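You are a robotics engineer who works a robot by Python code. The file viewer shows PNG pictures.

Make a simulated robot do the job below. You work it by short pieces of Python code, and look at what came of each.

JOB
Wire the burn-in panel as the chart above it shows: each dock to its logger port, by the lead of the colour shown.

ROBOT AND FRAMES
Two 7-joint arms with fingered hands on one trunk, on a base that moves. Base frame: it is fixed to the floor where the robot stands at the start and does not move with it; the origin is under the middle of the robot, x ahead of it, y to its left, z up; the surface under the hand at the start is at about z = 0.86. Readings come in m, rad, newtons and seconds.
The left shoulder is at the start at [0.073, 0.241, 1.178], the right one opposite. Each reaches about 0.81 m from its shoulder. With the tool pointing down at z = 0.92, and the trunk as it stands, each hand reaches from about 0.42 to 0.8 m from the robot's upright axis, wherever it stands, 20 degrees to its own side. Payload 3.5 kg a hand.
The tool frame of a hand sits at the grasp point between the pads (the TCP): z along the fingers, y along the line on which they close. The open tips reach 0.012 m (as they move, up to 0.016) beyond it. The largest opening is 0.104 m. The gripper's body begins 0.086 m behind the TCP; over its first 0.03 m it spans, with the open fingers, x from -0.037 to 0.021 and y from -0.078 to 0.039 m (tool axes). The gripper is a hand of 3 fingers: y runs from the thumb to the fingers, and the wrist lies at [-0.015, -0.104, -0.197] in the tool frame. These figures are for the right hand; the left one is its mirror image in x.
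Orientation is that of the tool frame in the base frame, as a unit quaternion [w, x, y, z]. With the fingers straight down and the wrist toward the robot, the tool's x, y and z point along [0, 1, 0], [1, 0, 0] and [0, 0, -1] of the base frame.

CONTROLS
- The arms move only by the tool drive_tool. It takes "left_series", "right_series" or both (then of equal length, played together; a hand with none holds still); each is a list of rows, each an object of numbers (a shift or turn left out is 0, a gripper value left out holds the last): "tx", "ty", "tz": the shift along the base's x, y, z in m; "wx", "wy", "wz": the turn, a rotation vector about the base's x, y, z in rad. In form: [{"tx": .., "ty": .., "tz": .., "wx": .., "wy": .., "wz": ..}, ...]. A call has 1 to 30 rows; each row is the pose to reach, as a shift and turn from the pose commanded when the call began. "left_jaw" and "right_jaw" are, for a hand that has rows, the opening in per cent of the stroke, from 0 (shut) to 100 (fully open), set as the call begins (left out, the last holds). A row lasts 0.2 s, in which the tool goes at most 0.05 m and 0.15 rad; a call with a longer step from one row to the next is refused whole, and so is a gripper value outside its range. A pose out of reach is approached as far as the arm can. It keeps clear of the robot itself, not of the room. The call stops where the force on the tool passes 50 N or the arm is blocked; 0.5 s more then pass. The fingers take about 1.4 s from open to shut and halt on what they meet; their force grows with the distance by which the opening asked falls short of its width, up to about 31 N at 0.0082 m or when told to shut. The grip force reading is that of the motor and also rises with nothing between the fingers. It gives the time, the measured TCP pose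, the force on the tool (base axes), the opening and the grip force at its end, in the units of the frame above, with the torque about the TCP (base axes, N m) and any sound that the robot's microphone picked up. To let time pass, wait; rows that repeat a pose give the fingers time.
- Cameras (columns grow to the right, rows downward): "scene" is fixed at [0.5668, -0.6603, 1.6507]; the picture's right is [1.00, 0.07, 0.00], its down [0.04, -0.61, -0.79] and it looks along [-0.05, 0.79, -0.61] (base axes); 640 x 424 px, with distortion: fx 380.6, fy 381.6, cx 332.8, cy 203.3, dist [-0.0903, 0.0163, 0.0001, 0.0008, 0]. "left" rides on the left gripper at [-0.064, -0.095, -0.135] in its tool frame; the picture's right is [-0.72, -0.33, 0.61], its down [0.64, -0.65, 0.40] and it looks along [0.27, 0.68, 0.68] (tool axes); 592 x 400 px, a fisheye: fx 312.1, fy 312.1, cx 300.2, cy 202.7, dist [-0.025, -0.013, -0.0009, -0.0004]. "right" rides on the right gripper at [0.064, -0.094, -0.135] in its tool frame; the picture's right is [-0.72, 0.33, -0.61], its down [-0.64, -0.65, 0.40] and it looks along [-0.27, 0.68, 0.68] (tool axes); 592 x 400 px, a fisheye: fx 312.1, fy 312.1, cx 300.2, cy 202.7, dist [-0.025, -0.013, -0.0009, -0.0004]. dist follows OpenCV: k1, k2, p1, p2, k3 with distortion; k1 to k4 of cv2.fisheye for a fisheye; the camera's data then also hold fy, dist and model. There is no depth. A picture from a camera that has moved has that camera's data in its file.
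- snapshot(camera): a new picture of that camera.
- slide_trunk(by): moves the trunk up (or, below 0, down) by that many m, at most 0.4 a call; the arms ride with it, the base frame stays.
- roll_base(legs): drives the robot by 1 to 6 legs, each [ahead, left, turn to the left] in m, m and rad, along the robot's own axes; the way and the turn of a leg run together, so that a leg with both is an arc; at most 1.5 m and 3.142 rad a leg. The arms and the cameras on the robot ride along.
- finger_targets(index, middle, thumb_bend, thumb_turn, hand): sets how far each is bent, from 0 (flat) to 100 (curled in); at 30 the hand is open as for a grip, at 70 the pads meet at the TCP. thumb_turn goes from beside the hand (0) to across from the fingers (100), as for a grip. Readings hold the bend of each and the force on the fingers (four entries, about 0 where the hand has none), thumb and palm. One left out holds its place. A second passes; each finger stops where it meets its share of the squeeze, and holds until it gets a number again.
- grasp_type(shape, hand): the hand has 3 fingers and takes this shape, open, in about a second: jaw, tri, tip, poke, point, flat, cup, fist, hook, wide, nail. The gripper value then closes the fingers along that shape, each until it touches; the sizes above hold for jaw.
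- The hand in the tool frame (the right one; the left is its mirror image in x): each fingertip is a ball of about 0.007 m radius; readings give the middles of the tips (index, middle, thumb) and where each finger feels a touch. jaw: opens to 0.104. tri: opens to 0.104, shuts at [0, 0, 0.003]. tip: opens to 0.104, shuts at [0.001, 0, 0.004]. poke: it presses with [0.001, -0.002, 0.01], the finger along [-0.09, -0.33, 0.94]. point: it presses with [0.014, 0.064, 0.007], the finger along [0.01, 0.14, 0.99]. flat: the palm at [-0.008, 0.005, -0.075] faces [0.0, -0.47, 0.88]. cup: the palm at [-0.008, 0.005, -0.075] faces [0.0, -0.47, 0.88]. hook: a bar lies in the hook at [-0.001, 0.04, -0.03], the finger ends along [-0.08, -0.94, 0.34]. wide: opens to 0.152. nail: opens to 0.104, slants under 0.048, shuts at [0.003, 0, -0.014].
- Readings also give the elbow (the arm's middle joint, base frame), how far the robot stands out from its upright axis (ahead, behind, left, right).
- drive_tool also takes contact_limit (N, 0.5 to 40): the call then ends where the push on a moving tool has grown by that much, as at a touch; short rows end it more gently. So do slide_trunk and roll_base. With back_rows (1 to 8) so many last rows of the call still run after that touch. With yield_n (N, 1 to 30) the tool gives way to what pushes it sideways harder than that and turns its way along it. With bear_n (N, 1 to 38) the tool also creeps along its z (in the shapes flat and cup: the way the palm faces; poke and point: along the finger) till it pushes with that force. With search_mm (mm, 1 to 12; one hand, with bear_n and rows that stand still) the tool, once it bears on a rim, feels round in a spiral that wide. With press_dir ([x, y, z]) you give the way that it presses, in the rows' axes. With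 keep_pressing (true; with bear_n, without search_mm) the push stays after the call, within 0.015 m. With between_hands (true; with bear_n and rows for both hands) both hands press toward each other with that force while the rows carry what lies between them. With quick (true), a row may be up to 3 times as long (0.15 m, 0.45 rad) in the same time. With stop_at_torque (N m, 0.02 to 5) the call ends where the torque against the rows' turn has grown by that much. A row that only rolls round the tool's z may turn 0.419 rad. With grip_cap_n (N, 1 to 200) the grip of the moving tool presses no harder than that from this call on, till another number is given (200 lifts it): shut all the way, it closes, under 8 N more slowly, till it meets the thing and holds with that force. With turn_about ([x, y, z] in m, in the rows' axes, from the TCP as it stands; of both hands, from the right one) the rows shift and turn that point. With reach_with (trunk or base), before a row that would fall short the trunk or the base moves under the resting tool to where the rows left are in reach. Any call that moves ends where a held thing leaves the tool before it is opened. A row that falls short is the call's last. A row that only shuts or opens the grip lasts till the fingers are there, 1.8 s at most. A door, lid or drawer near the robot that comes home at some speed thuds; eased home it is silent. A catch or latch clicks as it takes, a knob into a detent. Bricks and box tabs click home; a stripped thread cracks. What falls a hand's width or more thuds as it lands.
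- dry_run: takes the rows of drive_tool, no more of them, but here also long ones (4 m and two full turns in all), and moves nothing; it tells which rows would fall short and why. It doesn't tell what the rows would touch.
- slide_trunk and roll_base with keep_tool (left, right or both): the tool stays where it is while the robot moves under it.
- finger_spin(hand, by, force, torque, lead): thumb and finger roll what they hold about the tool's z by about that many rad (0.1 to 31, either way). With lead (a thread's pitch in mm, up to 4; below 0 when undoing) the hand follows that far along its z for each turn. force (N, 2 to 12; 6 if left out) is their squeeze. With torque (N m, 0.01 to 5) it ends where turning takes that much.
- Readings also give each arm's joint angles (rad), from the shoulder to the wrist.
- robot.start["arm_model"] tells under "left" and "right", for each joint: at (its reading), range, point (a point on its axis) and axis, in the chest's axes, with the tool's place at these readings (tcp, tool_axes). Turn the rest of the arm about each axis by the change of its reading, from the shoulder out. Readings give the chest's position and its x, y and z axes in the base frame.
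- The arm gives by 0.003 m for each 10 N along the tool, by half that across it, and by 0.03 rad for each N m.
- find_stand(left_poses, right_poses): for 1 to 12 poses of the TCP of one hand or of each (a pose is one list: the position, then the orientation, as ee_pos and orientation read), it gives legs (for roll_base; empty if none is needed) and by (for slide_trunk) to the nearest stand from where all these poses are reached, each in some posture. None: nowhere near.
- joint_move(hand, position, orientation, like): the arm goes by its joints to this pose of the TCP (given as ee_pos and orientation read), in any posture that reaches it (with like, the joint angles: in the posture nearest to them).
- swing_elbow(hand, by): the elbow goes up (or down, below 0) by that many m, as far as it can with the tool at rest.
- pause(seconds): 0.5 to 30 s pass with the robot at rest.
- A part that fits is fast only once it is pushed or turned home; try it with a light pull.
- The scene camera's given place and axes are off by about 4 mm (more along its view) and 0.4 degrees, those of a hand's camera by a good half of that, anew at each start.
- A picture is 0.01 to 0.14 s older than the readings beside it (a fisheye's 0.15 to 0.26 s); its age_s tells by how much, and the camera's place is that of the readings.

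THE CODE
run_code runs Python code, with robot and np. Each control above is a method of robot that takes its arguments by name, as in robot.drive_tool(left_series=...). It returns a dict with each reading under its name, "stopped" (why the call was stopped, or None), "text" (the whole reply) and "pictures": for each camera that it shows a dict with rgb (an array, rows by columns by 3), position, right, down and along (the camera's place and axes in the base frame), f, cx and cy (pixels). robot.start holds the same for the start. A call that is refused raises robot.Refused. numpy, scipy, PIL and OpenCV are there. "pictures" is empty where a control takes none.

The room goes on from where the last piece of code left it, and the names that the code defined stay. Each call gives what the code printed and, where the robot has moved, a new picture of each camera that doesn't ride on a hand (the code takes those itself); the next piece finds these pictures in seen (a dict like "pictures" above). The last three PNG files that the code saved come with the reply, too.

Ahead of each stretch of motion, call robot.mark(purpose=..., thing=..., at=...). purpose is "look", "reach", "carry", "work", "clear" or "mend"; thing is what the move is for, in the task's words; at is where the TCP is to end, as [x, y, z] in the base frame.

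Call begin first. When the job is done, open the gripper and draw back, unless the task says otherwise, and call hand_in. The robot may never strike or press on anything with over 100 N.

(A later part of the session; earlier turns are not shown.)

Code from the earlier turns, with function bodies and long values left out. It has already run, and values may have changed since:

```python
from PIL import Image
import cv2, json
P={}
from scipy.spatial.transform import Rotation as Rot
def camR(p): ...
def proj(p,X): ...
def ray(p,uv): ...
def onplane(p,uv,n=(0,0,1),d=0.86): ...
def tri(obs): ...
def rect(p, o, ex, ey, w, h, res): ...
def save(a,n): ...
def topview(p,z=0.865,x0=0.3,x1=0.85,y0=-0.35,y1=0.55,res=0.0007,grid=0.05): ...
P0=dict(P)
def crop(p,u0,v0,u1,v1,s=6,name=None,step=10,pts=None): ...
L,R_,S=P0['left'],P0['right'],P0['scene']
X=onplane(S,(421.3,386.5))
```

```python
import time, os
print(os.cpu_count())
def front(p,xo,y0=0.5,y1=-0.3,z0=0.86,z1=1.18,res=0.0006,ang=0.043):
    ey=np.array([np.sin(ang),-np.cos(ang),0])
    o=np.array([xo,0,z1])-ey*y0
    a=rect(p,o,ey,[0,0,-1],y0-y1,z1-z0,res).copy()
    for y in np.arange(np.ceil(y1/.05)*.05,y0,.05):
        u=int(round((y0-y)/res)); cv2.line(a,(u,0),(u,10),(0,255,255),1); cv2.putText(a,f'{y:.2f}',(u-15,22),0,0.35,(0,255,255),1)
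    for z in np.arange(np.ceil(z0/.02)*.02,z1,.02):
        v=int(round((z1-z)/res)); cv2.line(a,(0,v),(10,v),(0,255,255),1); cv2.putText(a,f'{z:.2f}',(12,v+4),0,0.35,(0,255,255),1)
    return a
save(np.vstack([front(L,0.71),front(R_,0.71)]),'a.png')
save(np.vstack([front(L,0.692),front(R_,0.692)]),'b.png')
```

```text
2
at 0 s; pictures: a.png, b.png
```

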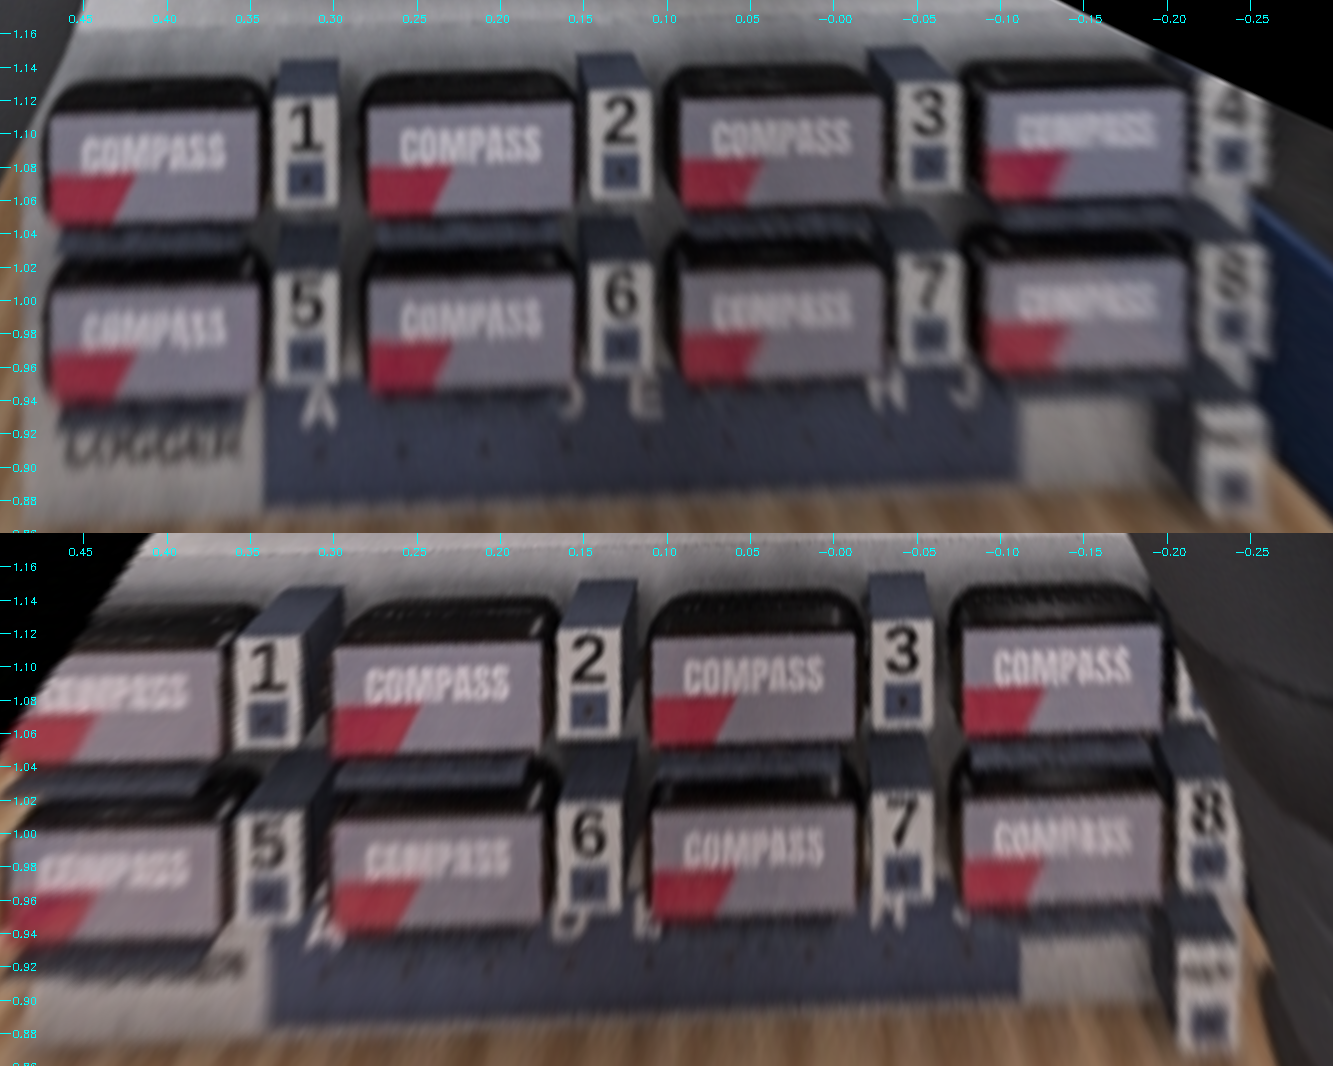

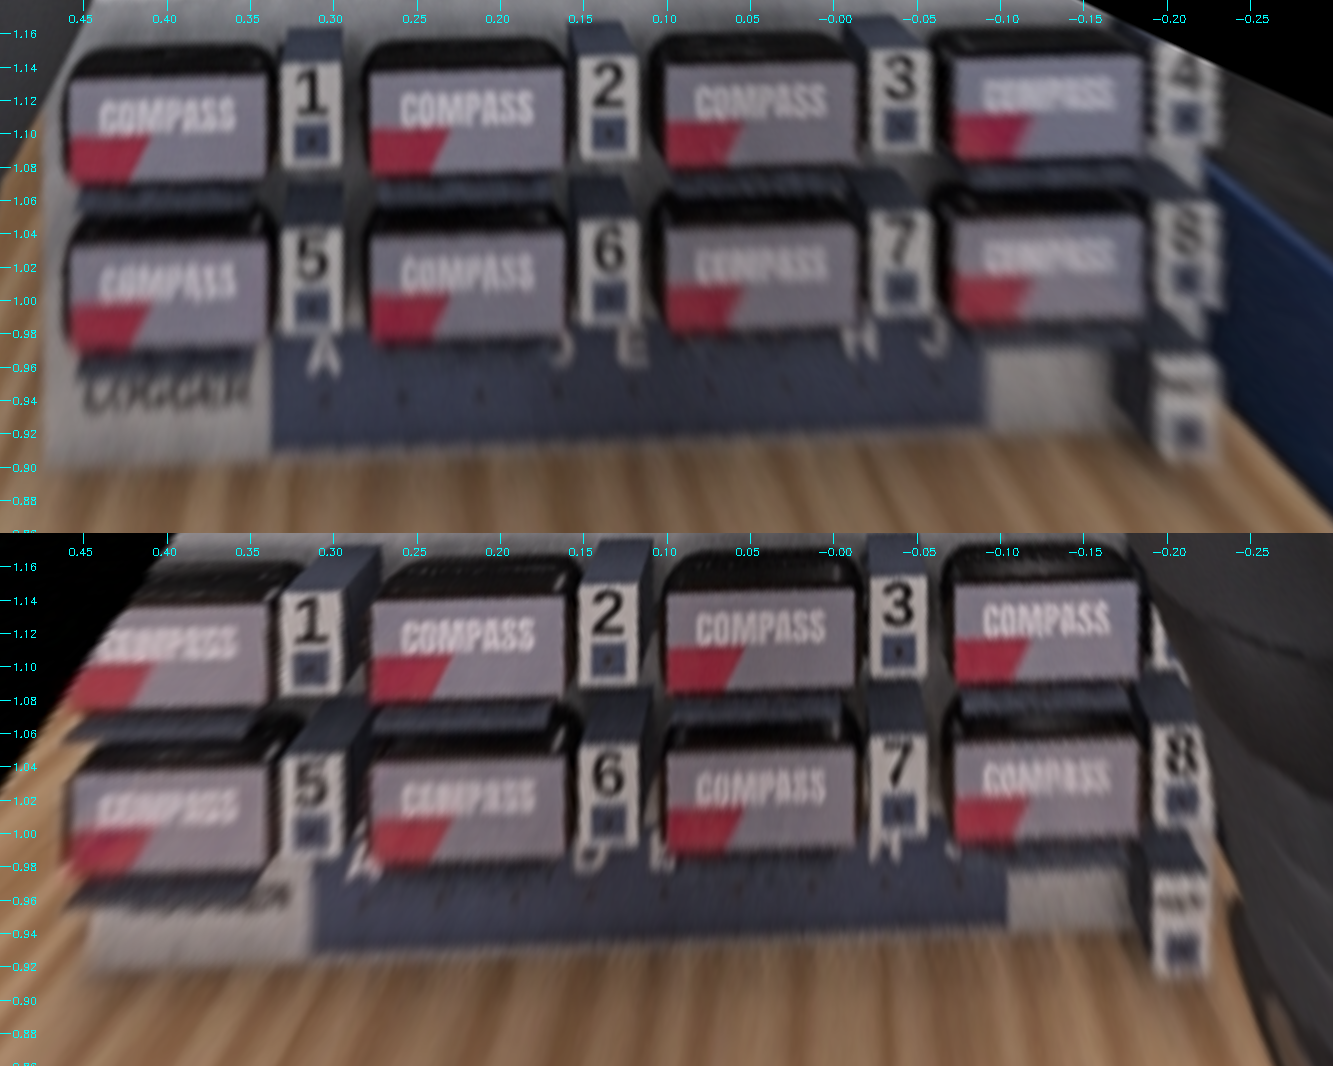

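```python
r1=robot.snapshot(camera='right'); 
print(np.abs(r1['pictures']['right']['rgb'].astype(int)-R_['rgb']).mean(), r1.keys())
AM=robot.start['arm_model']
def rv(v): return Rot.from_rotvec(v).as_matrix()
def lg(R): return Rot.from_matrix(R).as_rotvec()
def q2R(q): return Rot.from_quat([q[1],q[2],q[3],q[0]]).as_matrix()
def R2q(R):
    q=Rot.from_matrix(R).as_quat(); return [float(q[3]),float(q[0]),float(q[1]),float(q[2])]
def orth(R):
    U,_,Vt=np.linalg.svd(R); return U@Vt
def skew(a): return np.array([[0,-a[2],a[1]],[a[2],0,-a[0]],[-a[1],a[0],0]])
KM={}
for h in AM:
    m=AM[h]; ax=np.array(m['axis']); ax/=np.linalg.norm(ax,axis=1)[:,None]
    KM[h]=dict(at=np.array(m['at']),rng=np.array(m['range']),pt=np.array(m['point']),ax=ax,K=[skew(a) for a in ax],K2=[skew(a)@skew(a) for a in ax],tcp=np.array(m['tcp']),R=orth(np.array(m['tool_axes']).T))
ST=robot.start
def chest(st=None):
    st=st or ST
    return np.array(st['chest position']),orth(np.array(st['chest axes']).T)
def fk(h,q,ch=None):
    m=KM[h]; t,R=ch or chest(); t=t.copy()
    pts=[];axs=[]
    for i in range(7):
        pts.append(R@m['pt'][i]+t); axs.append(R@m['ax'][i])
        d=q[i]-m['at'][i]
        Ri=np.eye(3)+np.sin(d)*m['K'][i]+(1-np.cos(d))*m['K2'][i]
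        t=t+R@(m['pt'][i]-Ri@m['pt'][i]); R=R@Ri
    return R@m['tcp']+t,R@m['R'],np.array(pts),np.array(axs)
for h in KM:
    p,R,pts,axs=fk(h,np.array(ST[h+'_joint angles'])); print(h,p,ST[h+'_ee_pos'],R2q(R),pts[3],ST[h+'_elbow']); print(pts)
def ik(h,p,R,q0,ch=None,it=60,null=0.15):
    q=np.array(q0,float); m=KM[h]; lo,hi=m['rng'][:,0],m['rng'][:,1]; mid=(lo+hi)/2; half=(hi-lo)/2
    ch=ch or chest()
    for k in range(it):
        pc,Rc,pts,axs=fk(h,q,ch)
        e=np.r_[p-pc,0.3*lg(R@Rc.T)]
        J=np.vstack([np.cross(axs,pc-pts).T,0.3*axs.T])
        Ji=J.T@np.linalg.inv(J@J.T+1e-4*np.eye(6))
        s=(q-mid)/half
        dq=Ji@e+(np.eye(7)-Ji@J)@(-null*s**5*(1 if k<it-5 else 0))
        n=np.abs(dq).max()
        if n>0.3: dq*=0.3/n
        q=np.clip(q+dq,lo,hi)
        if n<2e-4: break
    pc,Rc,pts,axs=fk(h,q,ch)
    return q,np.linalg.norm(np.r_[p-pc,0.3*lg(R@Rc.T)]),np.min(np.minimum(q-lo,hi-q))
```

```text
0.8575717905405406 dict_keys(['stopped', 'text', 'taken', 'pictures'])
left [0.4681 0.3208 1.357 ] [0.4671, 0.3212, 1.3574] [-0.0005039331092496755, 0.7058381744080178, 0.7083726908797383, -0.0005902673774350701] [0.2479 0.441  1.3226] [0.2453, 0.4412, 1.3192]
[[0.0733 0.1728 1.1782]
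 [0.0733 0.2398 1.1782]
 [0.1234 0.3055 1.2151]
 [0.2479 0.441  1.3226]
 [0.2947 0.4234 1.4018]
 [0.3639 0.3355 1.5544]
 [0.397  0.3356 1.5104]]
right [ 0.5629 -0.0738  1.3442] [0.5618, -0.0728, 1.3441] [-0.0005170763998372344, 0.7075330012600831, 0.7066798947434322, -0.000557786076912383] [ 0.3091 -0.2497  1.3682] [0.3096, -0.2487, 1.3673]
[[ 0.0733 -0.1742  1.1782]
 [ 0.0733 -0.2412  1.1782]
 [ 0.1445 -0.2521  1.2329]
 [ 0.3091 -0.2497  1.3682]
 [ 0.3693 -0.2122  1.4294]
 [ 0.4587 -0.0887  1.5416]
 [ 0.4918 -0.0888  1.4976]]
at 0 s; pictures: none, as the robot has not moved
```

```python
from scipy.optimize import least_squares
IM={'S0':dict(S,cam='scene'),'L0':dict(L,cam='left'),'R0':dict(R_,cam='right')}
OBS=[]
def add(im,o,s,d,w=0.4):
    for k,v in d.items(): OBS.append((im,k,np.array(o)+np.array(v)/s,w))
add('S0',(270,140),6,dict(pk1r=(484,324),pk2r=(500,365),br1r=(572,498),br2r=(503,495),rd1r=(172,527),rd2r=(118,580),rd1t=(103,514),rd2t=(52,569),or1r=(141,708),or2r=(146,753),or1t=(63,725),or2t=(70,776),ye1r=(146,886),ye2r=(218,920),ye1t=(98,949),ye2t=(179,991),wh1r=(337,947),wh2r=(418,921),wh1t=(364,1021),wh2t=(446,994),pu1t=(286,295),pu2t=(218,296)))
add('R0',(0,170),5,dict(br1r=(201,121),br2r=(143,178),br1t=(148,68),br2t=(87,133),or1r=(189,798),or2r=(260,838),or1t=(181,893),or2t=(251,930),ye1r=(436,954),ye2r=(511,909),ye1t=(494,1038),ye2t=(573,991),wh1r=(602,818),wh2r=(611,720),wh1t=(692,844),wh2t=(697,750),rd2r=(11,685),gr1r=(882,841),gr2r=(977,851)))
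add('L0',(330,100),5,dict(br1r=(605,720),br2r=(648,789),br1t=(541,786),br2t=(591,860),wh2r=(1153,384),wh1r=(1226,410),or1r=(1188,821),or2r=(1228,750),rd1r=(961,1053),rd2r=(1073,1012),rd1t=(983,1141),rd2t=(1099,1099),pk2r=(440,967),pk1r=(377,1038),gr2r=(1249,121),gr1r=(1241,187),ye2r=(1294,517),d1=(175,503),d2=(563,122),d5=(300,608),d6=(632,283)))
add('L0',(360,260),6,dict(pu1t=(380,600),pu2t=(446,689)))
add('R0',(0,20),4,dict(d1=(168,240),d2=(440,492),d5=(165,393),d6=(411,630)))
CC={c:np.zeros(6) for c in ['scene','left','right']}
def cor(p,cc=None):
    c=(cc or CC)[p['cam']]
    R0=camR(p); R=rv(c[3:]).T@R0
    q=dict(p); q['position']=p['position']+R0.T@c[:3]; q['right'],q['down'],q['along']=R; return q
names=sorted({o[1] for o in OBS})
X0=np.array([tri([(IM[o[0]],o[2]) for o in OBS if o[1]==n])[0] for n in names])
def res(x):
    cc={c:x[6*i:6*i+6] for i,c in enumerate(['scene','left','right'])}
    X=x[19:].reshape(-1,3); r=[]
    ims={k:cor(v,cc) for k,v in IM.items()}
    for im,n,uv,w in OBS: r+=list((proj(ims[im],X[names.index(n)])-uv)/w)
    r+=list(cc['scene']/np.array([.004,.004,.006,.007,.007,.007]))
    for c in ['left','right']: r+=list(cc[c]/np.array([.0022,.0022,.003,.004,.004,.004]))
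    for i,n in enumerate(names):
        if n[0]!='d': r.append((X[i,2]-x[18])/0.0015)
    return np.array(r)
s=least_squares(res,np.r_[np.zeros(18),0.87,X0.ravel()],loss='soft_l1',x_scale=0.01)
print(s.x[:18].reshape(3,6),s.x[18],np.sqrt(np.mean(s.fun**2)))
Cov=np.linalg.inv(s.jac.T@s.jac); print(np.sqrt(np.diag(Cov))[:19])
for n,X in zip(names,s.x[19:].reshape(-1,3)): print(n,X)
CC={c:s.x[6*i:6*i+6] for i,c in enumerate(['scene','left','right'])}
zp=s.x[18]
save(topview(cor(IM['S0']),z=zp,y1=0.75,res=0.0008),'a.png')
```

```text
[[ 0.0015 -0.0005  0.0018 -0.0034  0.0045 -0.0055]
 [-0.0001  0.0005  0.0032  0.0004 -0.0005  0.0008]
 [ 0.0011  0.0009 -0.0024 -0.0011  0.     -0.0017]] 0.875203187442225 0.4723344150748407
[0.0036 0.0036 0.0055 0.003  0.0033 0.0044 0.0019 0.002  0.0032 0.0032 0.0033 0.0028 0.0021 0.002  0.0031 0.0032 0.0034 0.0031 0.0054]
br1r [0.6134 0.2467 0.8764]
br1t [0.6101 0.284  0.8749]
br2r [0.5778 0.2492 0.8752]
br2t [0.5703 0.2845 0.8746]
d1 [0.6776 0.3138 1.0963]
d2 [0.6874 0.136  1.0991]
d5 [0.6759 0.3111 1.0012]
d6 [0.6881 0.1355 0.9975]
gr1r [ 0.5754 -0.1465  0.8752]
gr2r [ 0.5936 -0.1818  0.8747]
or1r [0.4112 0.0831 0.8749]
or1t [0.3778 0.068  0.8756]
or2r [0.4191 0.0526 0.8764]
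or2t [0.3864 0.0386 0.8748]
pk1r [0.5635 0.398  0.8753]
pk2r [0.5731 0.3603 0.8751]
pu1t [0.4467 0.4187 0.8748]
pu2t [0.4072 0.4136 0.8751]
rd1r [0.4081 0.209  0.8758]
rd1t [0.3732 0.2193 0.8747]
rd2r [0.3884 0.165  0.8774]
rd2t [0.3539 0.1742 0.8753]
wh1r [ 0.5157 -0.0503  0.8763]
wh1t [ 0.5292 -0.0844  0.8742]
wh2r [ 0.5496 -0.0336  0.8759]
wh2t [ 0.562  -0.0676  0.8737]
ye1r [ 0.4296 -0.0237  0.8758]
ye1t [ 0.4148 -0.0572  0.8747]
ye2r [ 0.4628 -0.039   0.8753]
ye2t [ 0.451  -0.0742  0.8734]
at 0 s; pictures: a.png
```

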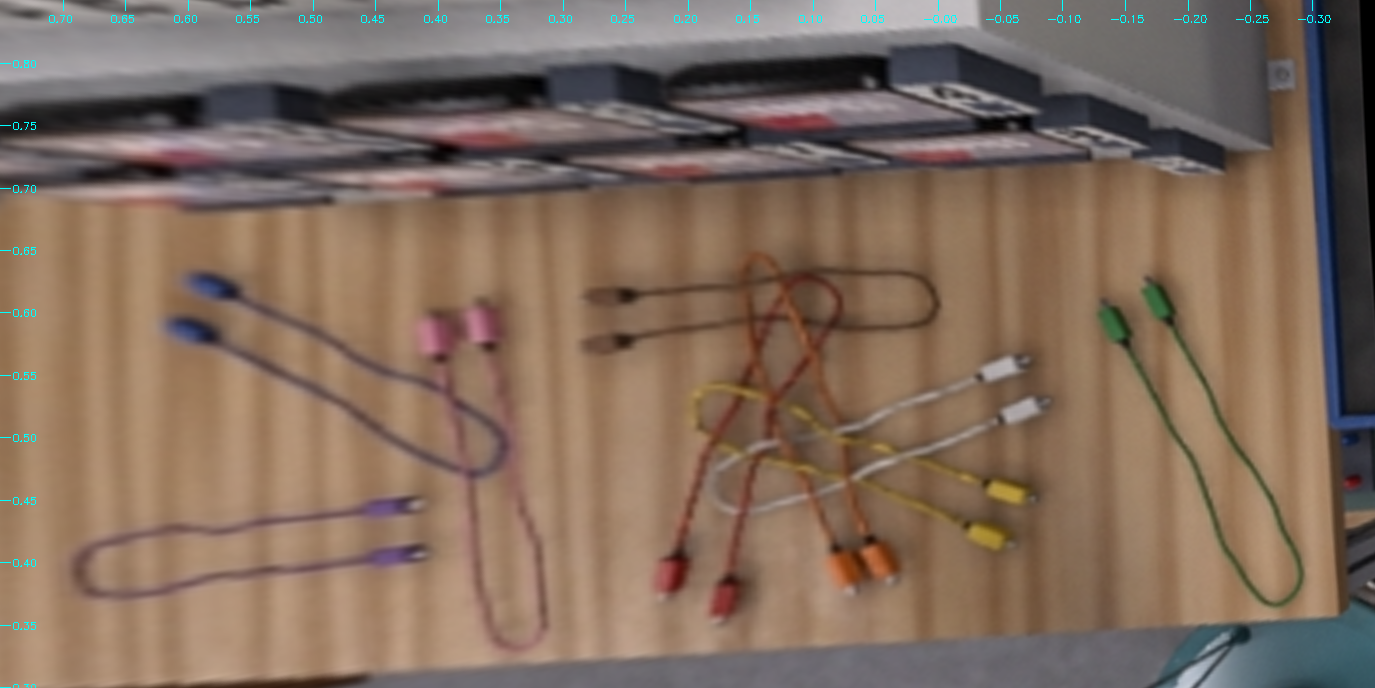

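```python
from scipy.interpolate import CubicSpline, PchipInterpolator
from scipy.spatial.transform import RotationSpline
D=np.radians
UP=np.array([0,0,1.])
def graspR(h,phi,t=45,roll=0,s=1,pitch=0):
    # plug axis azimuth phi (deg); roll>0 lifts the wrist over the plug
    hs=1 if h=='right' else -1
    a=np.array([np.cos(D(phi)),np.sin(D(phi)),0]); t=D(t)
    z=a*np.sin(t)-UP*np.cos(t); f=a*np.cos(t)+UP*np.sin(t); x=s*hs*f; y=np.cross(z,x)
    R=np.array([x,y,z]).T
    return rv(a*D(roll)*hs*s)@R
def pose(h,st=None):
    st=st or ST
    return np.array(st[h+'_ee_pos']),q2R(st[h+'_orientation'])
def path(p0,R0,wps,vmax=0.045,wmax=0.135,ramp=2.0,minrows=2):
    ps=np.array([p0]+[w[0] for w in wps],float); Rs=[R0]+[w[1] for w in wps]
    seg=np.array([max(np.linalg.norm(ps[i+1]-ps[i])/vmax,np.linalg.norm(lg(Rs[i+1]@Rs[i].T))/wmax,1e-3) for i in range(len(wps))])
    s=np.r_[0,np.cumsum(seg)]
    ss=np.linspace(0,s[-1],400)
    if len(wps)>1:
        pp=PchipInterpolator(s,ps)(ss)
        qs=[Rot.from_matrix(Rs[0]).as_quat()]
        for R in Rs[1:]:
            q=Rot.from_matrix(R).as_quat(); qs.append(q if q@qs[-1]>0 else -q)
        RR=Rot.from_quat(PchipInterpolator(s,np.array(qs))(ss))
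    else:
        u=ss/s[-1]; pp=ps[0]+u[:,None]*(ps[1]-ps[0]); RR=Rot.from_rotvec(u[:,None]*lg(Rs[1]@Rs[0].T))*Rot.from_matrix(Rs[0])
    c=np.maximum(np.linalg.norm(np.diff(pp,axis=0),axis=1)/vmax,(RR[1:]*RR[:-1].inv()).magnitude()/wmax)+1e-9
    cs=np.r_[0,np.cumsum(c)]; T=cs[-1]
    n=max(int(np.ceil(T+ramp)),minrows)
    tt=np.linspace(0,n,2001); r=min(ramp,n/2)
    v=np.minimum(1,np.minimum(tt,n-tt)/max(r,1e-6)+1e-6); x=np.r_[0,np.cumsum((v[1:]+v[:-1])/2)]; x*=T/x[-1]
    xs=np.interp(np.arange(1,n+1),tt,x); idx=np.interp(xs,cs,np.arange(400))
    out=[]
    for k in idx:
        i=min(int(k),398); f=k-i
        out.append((pp[i]*(1-f)+pp[i+1]*f,(Rot.from_rotvec((RR[i+1]*RR[i].inv()).as_rotvec()*f)*RR[i]).as_matrix()))
    return out
def torows(p0,R0,poses):
    rows=[];prev=np.zeros(3)
    for p,R in poses:
        w=lg(R@R0.T); n=np.linalg.norm(w)
        if n>1e-9:
            w2=w*(n-2*np.pi)/n
            if np.linalg.norm(w2-prev)<np.linalg.norm(w-prev): w=w2
        prev=w; d=p-p0
        rows.append(dict(tx=float(d[0]),ty=float(d[1]),tz=float(d[2]),wx=float(w[0]),wy=float(w[1]),wz=float(w[2])))
    return rows
def follow(h,poses,q0=None,ch=None,verbose=True):
    q=np.array(q0 if q0 is not None else ST[h+'_joint angles']); out=[]
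    for p,R in poses:
        q,e,m=ik(h,p,R,q,ch,it=25); out.append((q,e,m))
    if verbose: print('  max err %.4f min margin %.2f end q'%(max(o[1] for o in out),min(o[2] for o in out)),np.round(q,2),'elbow',fk(h,q,ch)[2][3].round(3))
    return q,out
def dry(h,poses):
    p0,R0=pose(h)
    if len(poses)>30:
        idx=np.unique(np.round(np.linspace(0,len(poses)-1,30)).astype(int)); poses=[poses[i] for i in idx]
    r=robot.dry_run(**{h+'_series':torows(p0,R0,poses)}); print(r['text']); return r
h='right';p0,R0=pose(h)
G=np.array([0.589,-0.141,0.878]); Rg=graspR(h,22)
pa=path(p0,R0,[(G+[-0.02,-0.01,0.08],Rg),(G,Rg)])
print(len(pa)); q,_=follow(h,pa)
for roll in [0,20,40,55]:
    Ri=graspR(h,3.3,roll=roll); E=np.array([0.692,0.11,0.915])
    pb=path(G,Rg,[(G+[0,0,0.05],Rg),(E-[0.03,0,0],Ri),(E,Ri)]); print(roll); follow(h,pb,q); dry(h,pa+pb)
```

```text
17
  max err 0.0001 min margin 0.26 end q [ 1.74  0.36 -2.19  1.81 -2.6   1.49  0.14] elbow [ 0.364 -0.325  1.167]
0
  max err 0.2929 min margin 0.00 end q [ 1.45 -0.4  -2.02  0.03 -2.32  1.46 -0.37] elbow [ 0.328 -0.1    1.095]
right hand would fall short: row 24, 25, 26, 27 (row 24: joint 2 at its end (1 is at the shoulder); short by 0.008 m and 0.017 rad; no clear posture reaches the last pose from here; it does with the base 0.071 m ahead and 0.071 to the left and the trunk moved by -0.15; with reach_with the robot looks for a place from which the rows are in reach)
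right fingertips at the last pose, as now bent (base frame): [[0.702, 0.052, 0.917], [0.691, 0.051, 0.905], [0.691, 0.169, 0.914]]
20
  max err 0.1983 min margin 0.00 end q [ 1.56 -0.38 -1.88  0.43 -2.19  1.34 -0.11] elbow [ 0.338 -0.103  1.128]
right hand would fall short: row 25, 26, 27 (row 25: joint 2 at its end (1 is at the shoulder); short by 0.017 m and 0.035 rad; the last pose is in reach with the trunk moved by -0.25 m; with reach_with the robot looks for a place from which the rows are in reach)
right fingertips at the last pose, as now bent (base frame): [[0.702, 0.055, 0.897], [0.691, 0.058, 0.885], [0.691, 0.166, 0.934]]
40
  max err 0.0785 min margin 0.00 end q [ 1.54 -0.4  -1.76  0.25 -2.05  1.04 -0.17] elbow [ 0.335 -0.097  1.126]
right hand would fall short: row 27 (row 27: joint 2 at its end (1 is at the shoulder); short by 0.009 m and 0.0 rad; the last pose is in reach with the trunk moved by -0.15 m; with reach_with the robot looks for a place from which the rows are in reach)
right fingertips at the last pose, as now bent (base frame): [[0.702, 0.064, 0.88], [0.69, 0.071, 0.869], [0.692, 0.156, 0.952]]
55
  max err 0.0001 min margin 0.17 end q [ 1.56 -0.23 -1.73  0.67 -2.02  0.92  0.07] elbow [ 0.356 -0.143  1.129]
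every row is in reach
right fingertips at the last pose, as now bent (base frame): [[0.701, 0.075, 0.869], [0.689, 0.084, 0.861], [0.692, 0.145, 0.963]]
at 0 s; pictures: scene
```

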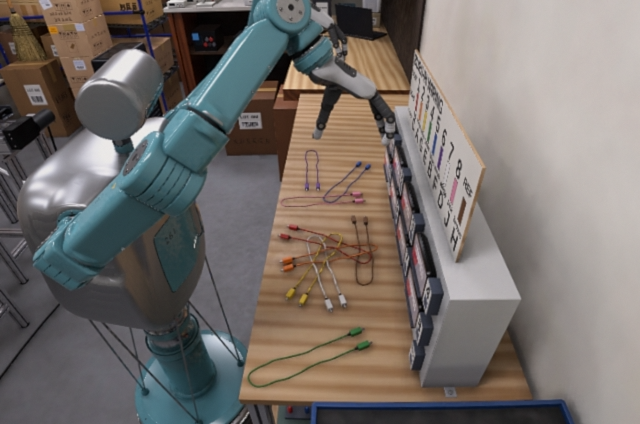

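```python
for G,phi in [(np.array([0.5745,0.266,0.878]),100),(np.array([0.612,0.264,0.878]),95)]:
    Rg=graspR(h,phi)
    pa=path(p0,R0,[(G+[0,-0.03,0.08],Rg),(G,Rg)])
    print(len(pa)); q,_=follow(h,pa)
    for roll in [0,20]:
        Ri=graspR(h,3.3,roll=roll); E=np.array([0.70,-0.035,0.915])
        pb=path(G,Rg,[(G+[0,0,0.05],Rg),(E-[0.03,0,0],Ri),(E,Ri)]); print(roll); follow(h,pb,q); dry(h,pa+pb)
```

```text
15
  max err 0.0001 min margin 0.05 end q [ 1.37 -0.35 -1.68  0.6  -1.95  0.35 -1.91] elbow [ 0.329 -0.11   1.083]
0
  max err 0.0001 min margin 0.07 end q [ 1.57 -0.33 -2.01  0.52 -2.29  1.42 -0.26] elbow [ 0.345 -0.12   1.124]
every row is in reach
right fingertips at the last pose, as now bent (base frame): [[0.71, -0.093, 0.917], [0.699, -0.094, 0.905], [0.699, 0.024, 0.914]]
20
  max err 0.0001 min margin 0.07 end q [ 1.66 -0.07 -1.92  0.91 -2.18  1.29 -0.04] elbow [ 0.371 -0.192  1.151]
every row is in reach
right fingertips at the last pose, as now bent (base frame): [[0.71, -0.09, 0.897], [0.699, -0.087, 0.885], [0.699, 0.021, 0.934]]
16
  max err 0.1034 min margin 0.00 end q [ 1.35 -0.4  -1.55  0.21 -1.67  0.34 -2.31] elbow [ 0.322 -0.097  1.083]
0
  max err 0.0936 min margin 0.00 end q [ 1.57 -0.33 -2.01  0.52 -2.29  1.42 -0.26] elbow [ 0.345 -0.12   1.124]
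right hand would fall short: row 14, 15, 16, 17 (row 14: joint 2 at its end (1 is at the shoulder); short by 0.017 m and 0.0 rad; another posture of the arm reaches the last pose; with reach_with the robot looks for a place from which the rows are in reach)
right fingertips at the last pose, as now bent (base frame): [[0.71, -0.093, 0.917], [0.699, -0.094, 0.905], [0.699, 0.024, 0.914]]
20
  max err 0.0934 min margin 0.00 end q [ 1.66 -0.07 -1.92  0.91 -2.18  1.29 -0.04] elbow [ 0.371 -0.192  1.151]
right hand would fall short: row 14, 15, 16, 17 (row 14: joint 2 at its end (1 is at the shoulder); short by 0.017 m and 0.0 rad; another posture of the arm reaches the last pose; with reach_with the robot looks for a place from which the rows are in reach)
right fingertips at the last pose, as now bent (base frame): [[0.71, -0.09, 0.897], [0.699, -0.087, 0.885], [0.699, 0.021, 0.934]]
at 0 s; pictures: scene
```

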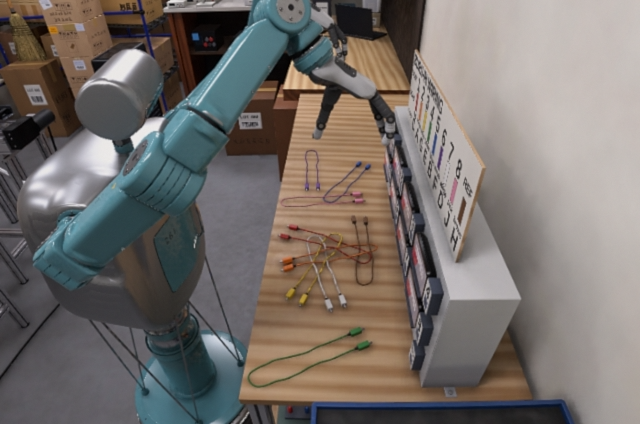

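```python
PSI=3.3
aP=np.array([np.cos(D(PSI)),np.sin(D(PSI)),0]); lP=np.cross(UP,aP)
SK={}
for i,n in enumerate('ABCDEFGHJ'): SK[n]=np.array([0.707,0.11,0.915])+lP*(4-i)*0.049
for i in range(4):
    SK[str(i+1)]=np.array([0.687,0.135,1.10])+lP*(1-i)*0.176; SK[str(i+5)]=SK[str(i+1)]-[0,0,0.1]
SK['REF']=SK['8']-[0,0,0.095]
PL=dict(br=((0.612,0.264),95),gr=((0.589,-0.141),22),pk=((0.58,0.40),5),rd=((0.39,0.213),164),bl=((0.585,0.60),70),og=((0.395,0.076),204),wh=((0.555,-0.05),-70),ye=((0.423,-0.04),-112),pu=((0.408,0.433),-85))
def chb(b,x=0):
    t,R=chest(robot.start); return t+np.array([x,b,0]),R
seeds={'right':np.array([1.5,0.3,-1.9,1.5,-2.0,1.0,0.]),'left':None}
seeds['left']=np.array([1.5,0.3,-1.9,1.5,2.0,-1.0,0.])
def feas(h,p,R,b):
    best=None
    for q7 in [-2,0,2]:
        q0=seeds[h].copy(); q0[6]=q7
        q,e,m=ik(h,p,R,q0,chb(b),it=40)
        if e<1e-3 and (best is None or m>best[1]): best=(q,m)
        if best and best[1]>0.2: break
    return best
bs=np.arange(-0.15,0.56,0.05)
print('            '+' '.join('%5.2f'%b for b in bs))
t0=time.time()
for n,(xy,phi) in PL.items():
    for h in ['right','left']:
        o=[feas(h,np.r_[xy,0.878],graspR(h,phi),b) for b in bs]
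        print('%-4s %-6s '%(n,h)+' '.join('%5.2f'%x[1] if x else '    -' for x in o))
for n in ['A','E','J','1','2','4','5','REF']:
    for h in ['right','left']:
        o=[feas(h,SK[n]-0.016*aP,graspR(h,PSI,roll=15),b) for b in bs]
        print('%-4s %-6s '%(n,h)+' '.join('%5.2f'%x[1] if x else '    -' for x in o))
print(time.time()-t0)
```

```text
-0.15 -0.10 -0.05  0.00  0.05  0.10  0.15  0.20  0.25  0.30  0.35  0.40  0.45  0.50  0.55
br   right      -     -     -     -  0.19  0.39  0.56  0.68  0.79  0.95  0.66  0.38  0.40  0.34  0.31
br   left       -     -     -     -     -     -     -     -     -     -     -     -     -     -     -
gr   right   0.30  0.41  0.32  0.22  0.17  0.06     -     -     -     -     -  0.05  0.20  0.51  0.10
gr   left       -     -     -     -     -     -     -     -     -     -     -     -     -     -     -
pk   right      -     -     -     -     -     -     -     -     -     -  0.01  0.17  0.32  0.33  0.35
pk   left    0.29  0.30  0.33  0.37  0.25  0.19  0.25  0.28  0.28  0.24  0.18  0.07     -     -     -
rd   right      -     -     -  0.17  0.29  0.33  0.36  0.39  0.43  0.48  0.55  0.63  0.63  0.52  0.39
rd   left    0.02  0.10  0.16  0.22  0.26  0.29  0.32  0.33  0.32  0.02     -     -     -     -     -
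bl   right      -     -     -     -     -     -     -     -     -     -     -  0.18  0.12  0.05     -
bl   left       -     -     -     -     -     -     -     -     -     -     -     -     -     -     -
og   right      -     -     -     -  0.20  0.28  0.30  0.29  0.26  0.22  0.16  0.10  0.02     -     -
og   left    0.60  0.65  0.71  0.77  0.82  0.87  0.73  0.58  0.42  0.23     -     -     -     -     -
wh   right      -     -     -     -     -     -     -     -  0.03  0.08  0.12  0.16  0.21  0.29     -
wh   left    0.57  0.61  0.67  0.72  0.56  0.41  0.25  0.07     -     -     -     -     -     -     -
ye   right      -     -     -     -     -     -     -  0.02  0.03  0.03  0.02  0.01  0.00  0.00     -
ye   left    0.38  0.48  0.49  0.54  0.61  0.72  0.57  0.41  0.23  0.04     -     -     -     -     -
pu   right      -     -     -     -     -     -     -     -     -     -     -     -     -     -  0.00
pu   left    0.33     -     -  0.08  0.17  0.22  0.39  0.28  0.21  0.17  0.16  0.19  0.25  0.35  0.47
A    right      -     -     -     -     -     -     -     -     -  0.18  0.37  0.53  0.55  0.49  0.45
A    left    0.45  0.41  0.39  0.38  0.38  0.33  0.30  0.29  0.25  0.10     -     -     -     -     -
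E    right      -     -     -     -     -  0.12  0.33  0.49  0.56  0.51  0.46  0.43  0.41  0.41  0.45
E    left    0.38  0.37  0.34  0.31  0.24  0.08     -     -     -     -     -     -     -     -     -
J    right      -  0.01  0.28  0.45  0.57  0.53  0.48  0.45  0.43  0.44  0.47  0.53  0.65  0.64     -
J    left    0.23  0.03     -     -     -     -     -     -     -     -     -     -     -     -     -
1    right      -     -     -     -     -     -     -     -  0.02  0.24  0.42  0.44  0.45  0.46  0.48
1    left    0.57  0.46  0.36  0.27  0.20  0.14  0.09  0.06  0.05  0.07  0.01     -     -     -     -
2    right      -     -     -     -     -  0.11  0.32  0.44  0.46  0.47  0.48  0.51  0.54  0.59  0.66
2    left    0.26  0.19  0.14  0.10  0.08  0.09  0.10     -     -     -     -     -     -     -     -
4    right   0.45  0.49  0.50  0.52  0.55  0.59  0.64  0.69  0.71  0.75  0.83  0.63     -     -     -
4    left       -     -     -     -     -     -     -     -     -     -     -     -     -     -     -
5    right      -     -     -     -     -     -     -     -  0.03  0.25  0.42  0.50  0.51  0.53  0.56
5    left    0.46  0.38  0.32  0.28  0.24  0.19  0.14  0.11  0.11  0.15  0.04     -     -     -     -
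REF  right   0.41  0.57  0.52  0.47  0.43  0.40  0.40  0.41  0.46  0.55  0.71  0.48     -     -     -
REF  left       -     -     -     -     -     -     -     -     -     -     -     -     -     -     -
25.82685613632202
at 0 s; pictures: none, as the robot has not moved
```

```python
LOG=[]
def upd(r):
    global ST
    ST={**ST,**{k:v for k,v in r.items() if k not in('pictures',)}}
    LOG.append({k:v for k,v in r.items() if k!='pictures'})
    return r
def brief(h,r=None):
    s=ST
    print(f"t={s['t']} stop={s['stopped']} p={np.array(s[h+'_ee_pos'])} F={s[h+'_contact_force']} T={s[h+'_wrist_torque']} w={s[h+'_width']} g={s[h+'_grip_force']} ff={s[h+'_finger forces']}")
    print('   tips',s[h+'_fingertips'],'q',s[h+'_joint angles'])
    known=set(robot.start.keys())
    ex=[l for l in s['text'].split('\n') if l.split(':')[0] not in known]
    if ex: print('   ',' | '.join(ex))
def drive(h,poses,jaw=None,quiet=False,**kw):
    while poses:
        p0,R0=pose(h); part=poses[:30]; poses=poses[30:]
        a={h+'_series':torows(p0,R0,part)}
        if jaw is not None: a[h+'_jaw']=jaw
        r=upd(robot.drive_tool(**a,**kw))
        if r['stopped']: break
    if not quiet: brief(h)
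    return r
def go(h,wps,jaw=None,pk={},**kw):
    p0,R0=pose(h); return drive(h,path(p0,R0,wps,**pk),jaw,**kw)
def snap(c,name=None,n=2):
    ps=[robot.snapshot(camera=c)['pictures'][c] for i in range(n+1)][1:]
    p=dict(ps[-1],cam=c); p['rgb']=np.round(np.mean([q['rgb'] for q in ps],0)).astype(np.uint8)
    p['st']=dict(ST)
    if name is None: name=c[0].upper()+str(len(IM))
    p['name']=name; IM[name]=p; return p
def big(p,name,s=2):
    save(cv2.resize(p['rgb'],None,fx=s,fy=s,interpolation=cv2.INTER_CUBIC),name)
h='left'
G=np.array([0.5545,-0.0475,0.878]); Rg=graspR(h,-70)
Hv=G-0.085*Rg[:,2]
p0,R0=pose(h); pa=path(p0,R0,[(Hv,Rg)]); print(len(pa)); follow(h,pa); dry(h,pa+[(G,Rg)])
```

```text
14
  max err 0.0000 min margin 0.14 end q [ 0.92  0.49 -1.05  2.04  0.25 -1.24  1.87] elbow [0.277 0.361 0.99 ]
every row is in reach
left fingertips at the last pose, as now bent (base frame): [[0.612, -0.034, 0.88], [0.609, -0.023, 0.868], [0.5, -0.069, 0.877]]
at 0 s; pictures: scene
```

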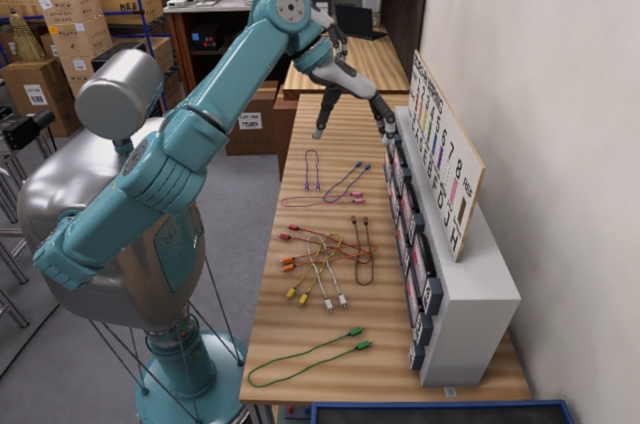

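```python
robot.mark(purpose='reach',thing='white lead, first plug',at=G.tolist())
r=upd(robot.grasp_type(shape='tip',hand='left')); brief(h); print(ST['left_bend'])
go(h,[(Hv,Rg)],jaw=28); print(ST['left_bend'],ST['left_elbow'],ST['chest position'])
pl=snap('left','L1'); pr=snap('right','R1'); ps=snap('scene','S1')
big(pl,'a.png'); big(pr,'b.png'); crop(ps,200,130,480,400,4,'c.png',step=20);
```

```text
t=0.9 stop=None p=[0.4671 0.3212 1.3574] F=[-0.3, -0.5, -0.3] T=[-0.01, 0.0, -0.04] w=0.103 g=0.0 ff=[0.0, 0.1, 0.0, 0.1, 0.0, 0.0]
   tips [[-0.0001, 0.0583, 0.0024], [0.0083, -0.0039, -0.043], [0.0001, -0.0585, 0.0027]] q [2.354, 0.812, -1.114, 1.375, 1.468, -2.011, 0.541]
[31.0, 90.0, 30.0, 97.0]
t=4.1 stop=None p=[0.533  0.0082 0.9387] F=[0.0, 0.2, 0.1] T=[0.0, 0.0, 0.01] w=0.0283 g=0.1 ff=[0.1, 0.0, 0.1, 0.0, 0.1, 0.1]
   tips [[0.0001, 0.0213, 0.0041], [0.0094, -0.0047, -0.0472], [-0.0001, -0.0235, 0.0023]] q [1.318, 0.595, -1.508, 2.039, 0.304, -1.133, 2.269]
    left joints allow a turn about the tool's z of: [6.283, -1.745]
[59.0, 93.0, 59.0, 100.0] [0.3186, 0.3897, 1.0761] [0.0534, -0.0007, 1.1815]
at 4 s; pictures: scene, a.png, b.png, c.png
```

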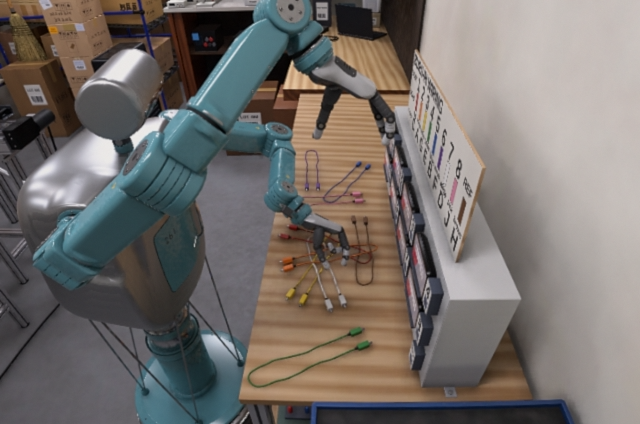

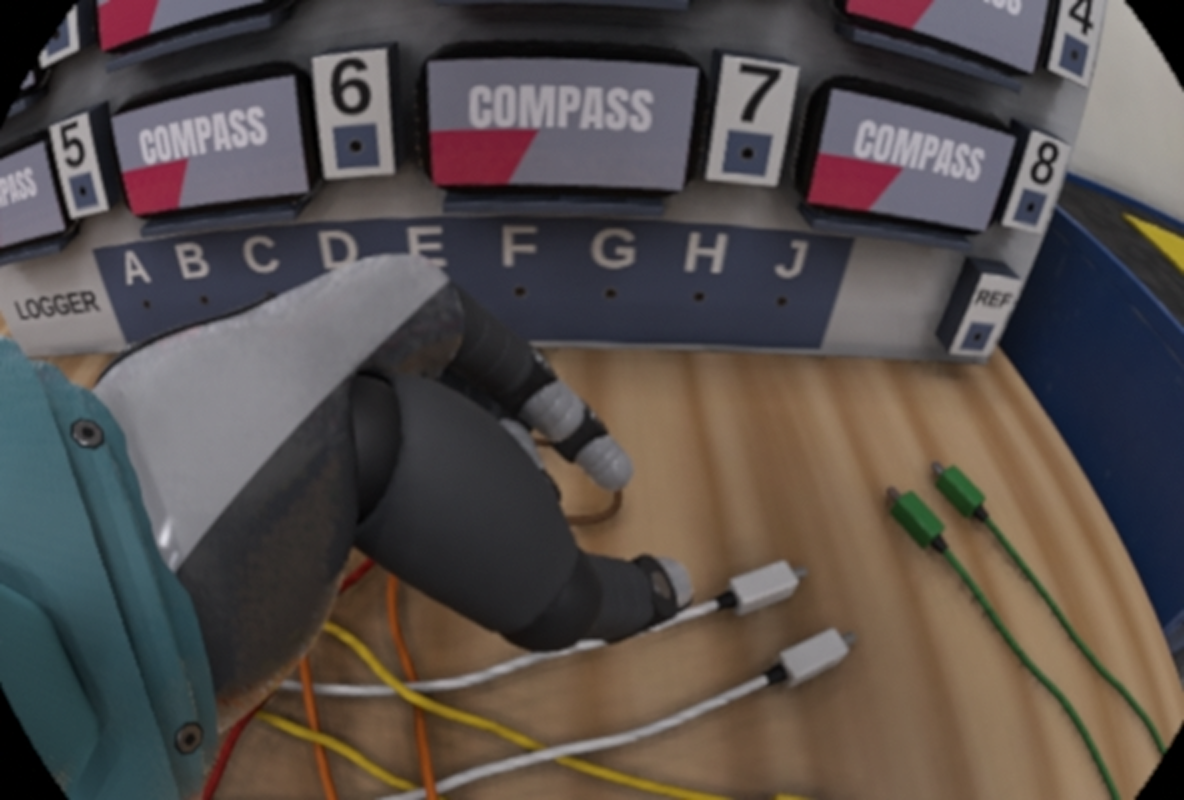

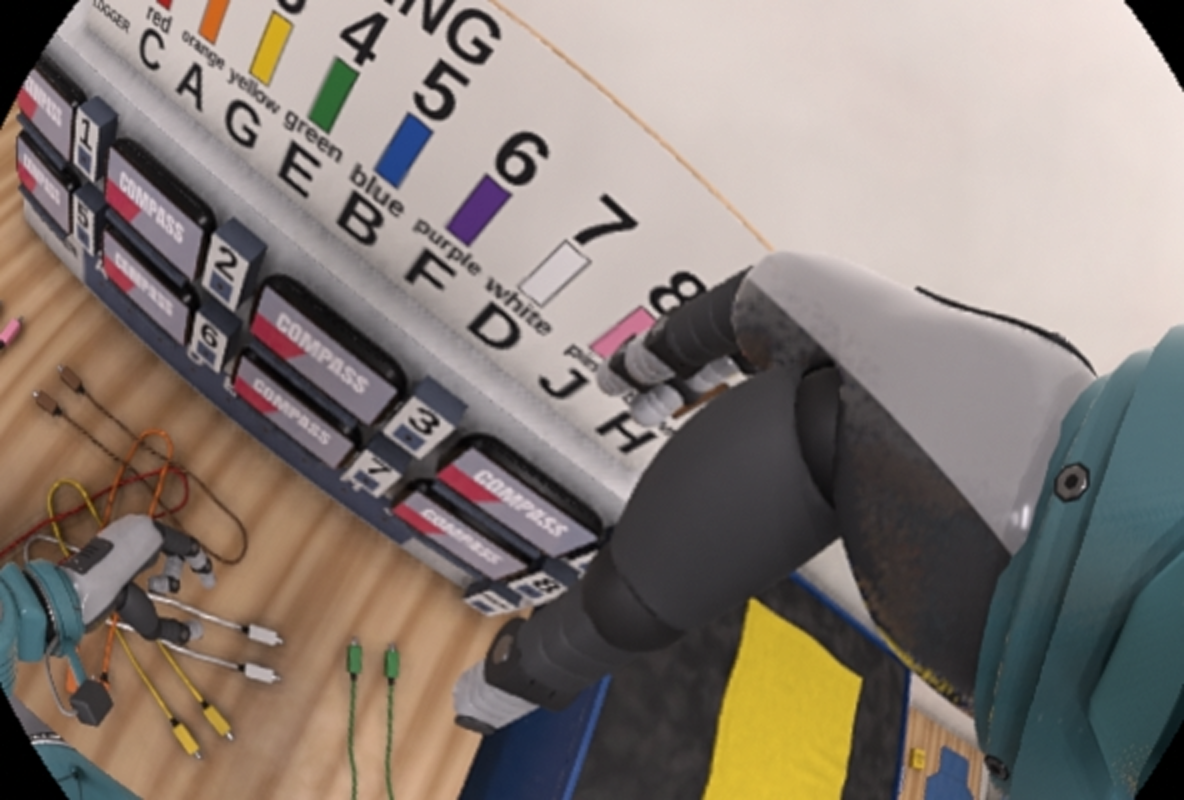

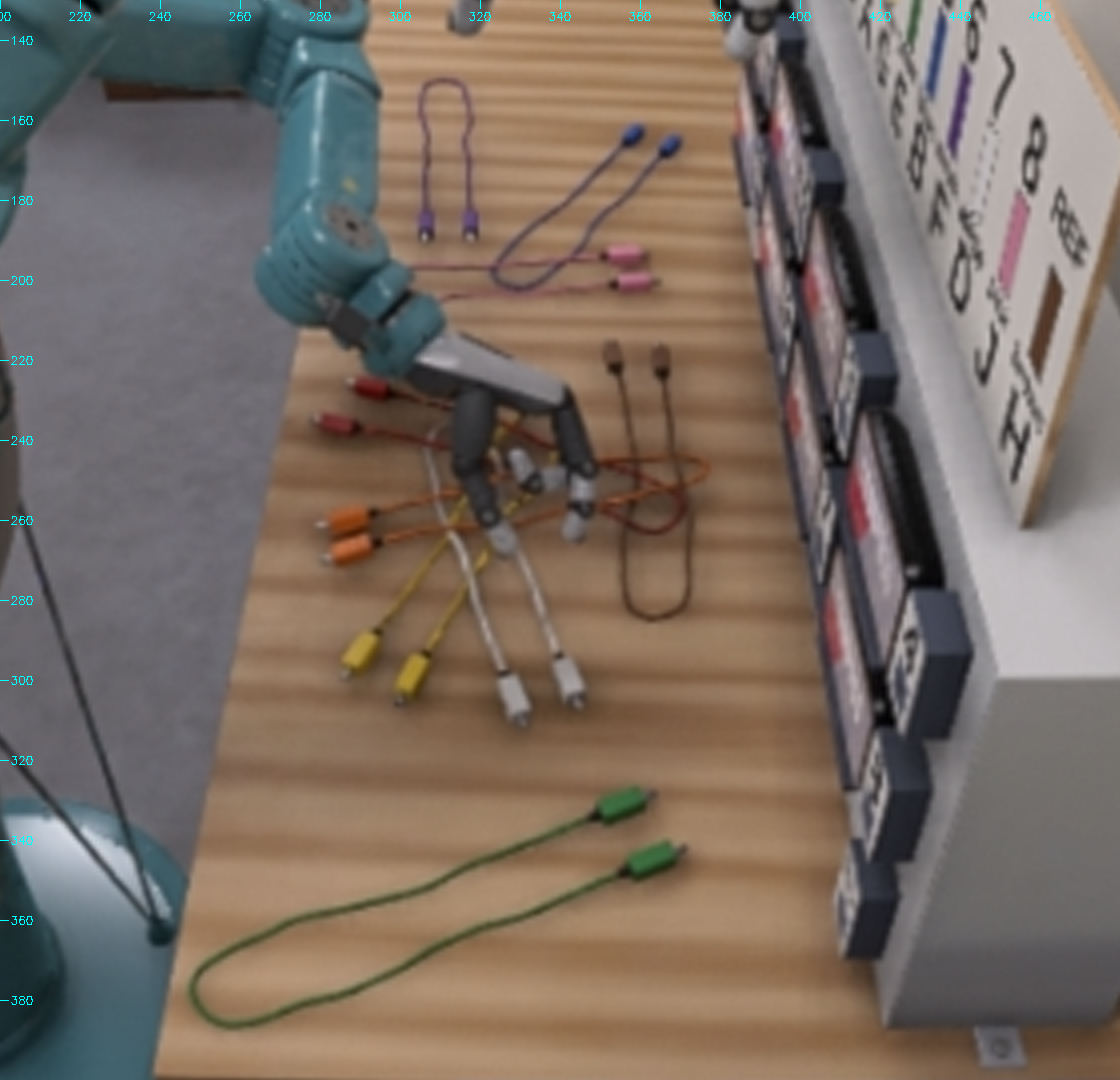

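```python
crop(pl,350,215,510,355,8,'a.png');
crop(pl,240,20,545,190,4.3,'b.png');
crop(pl,10,10,240,180,5.5,'c.png');
```

```text
at 4 s; pictures: a.png, b.png, c.png
```

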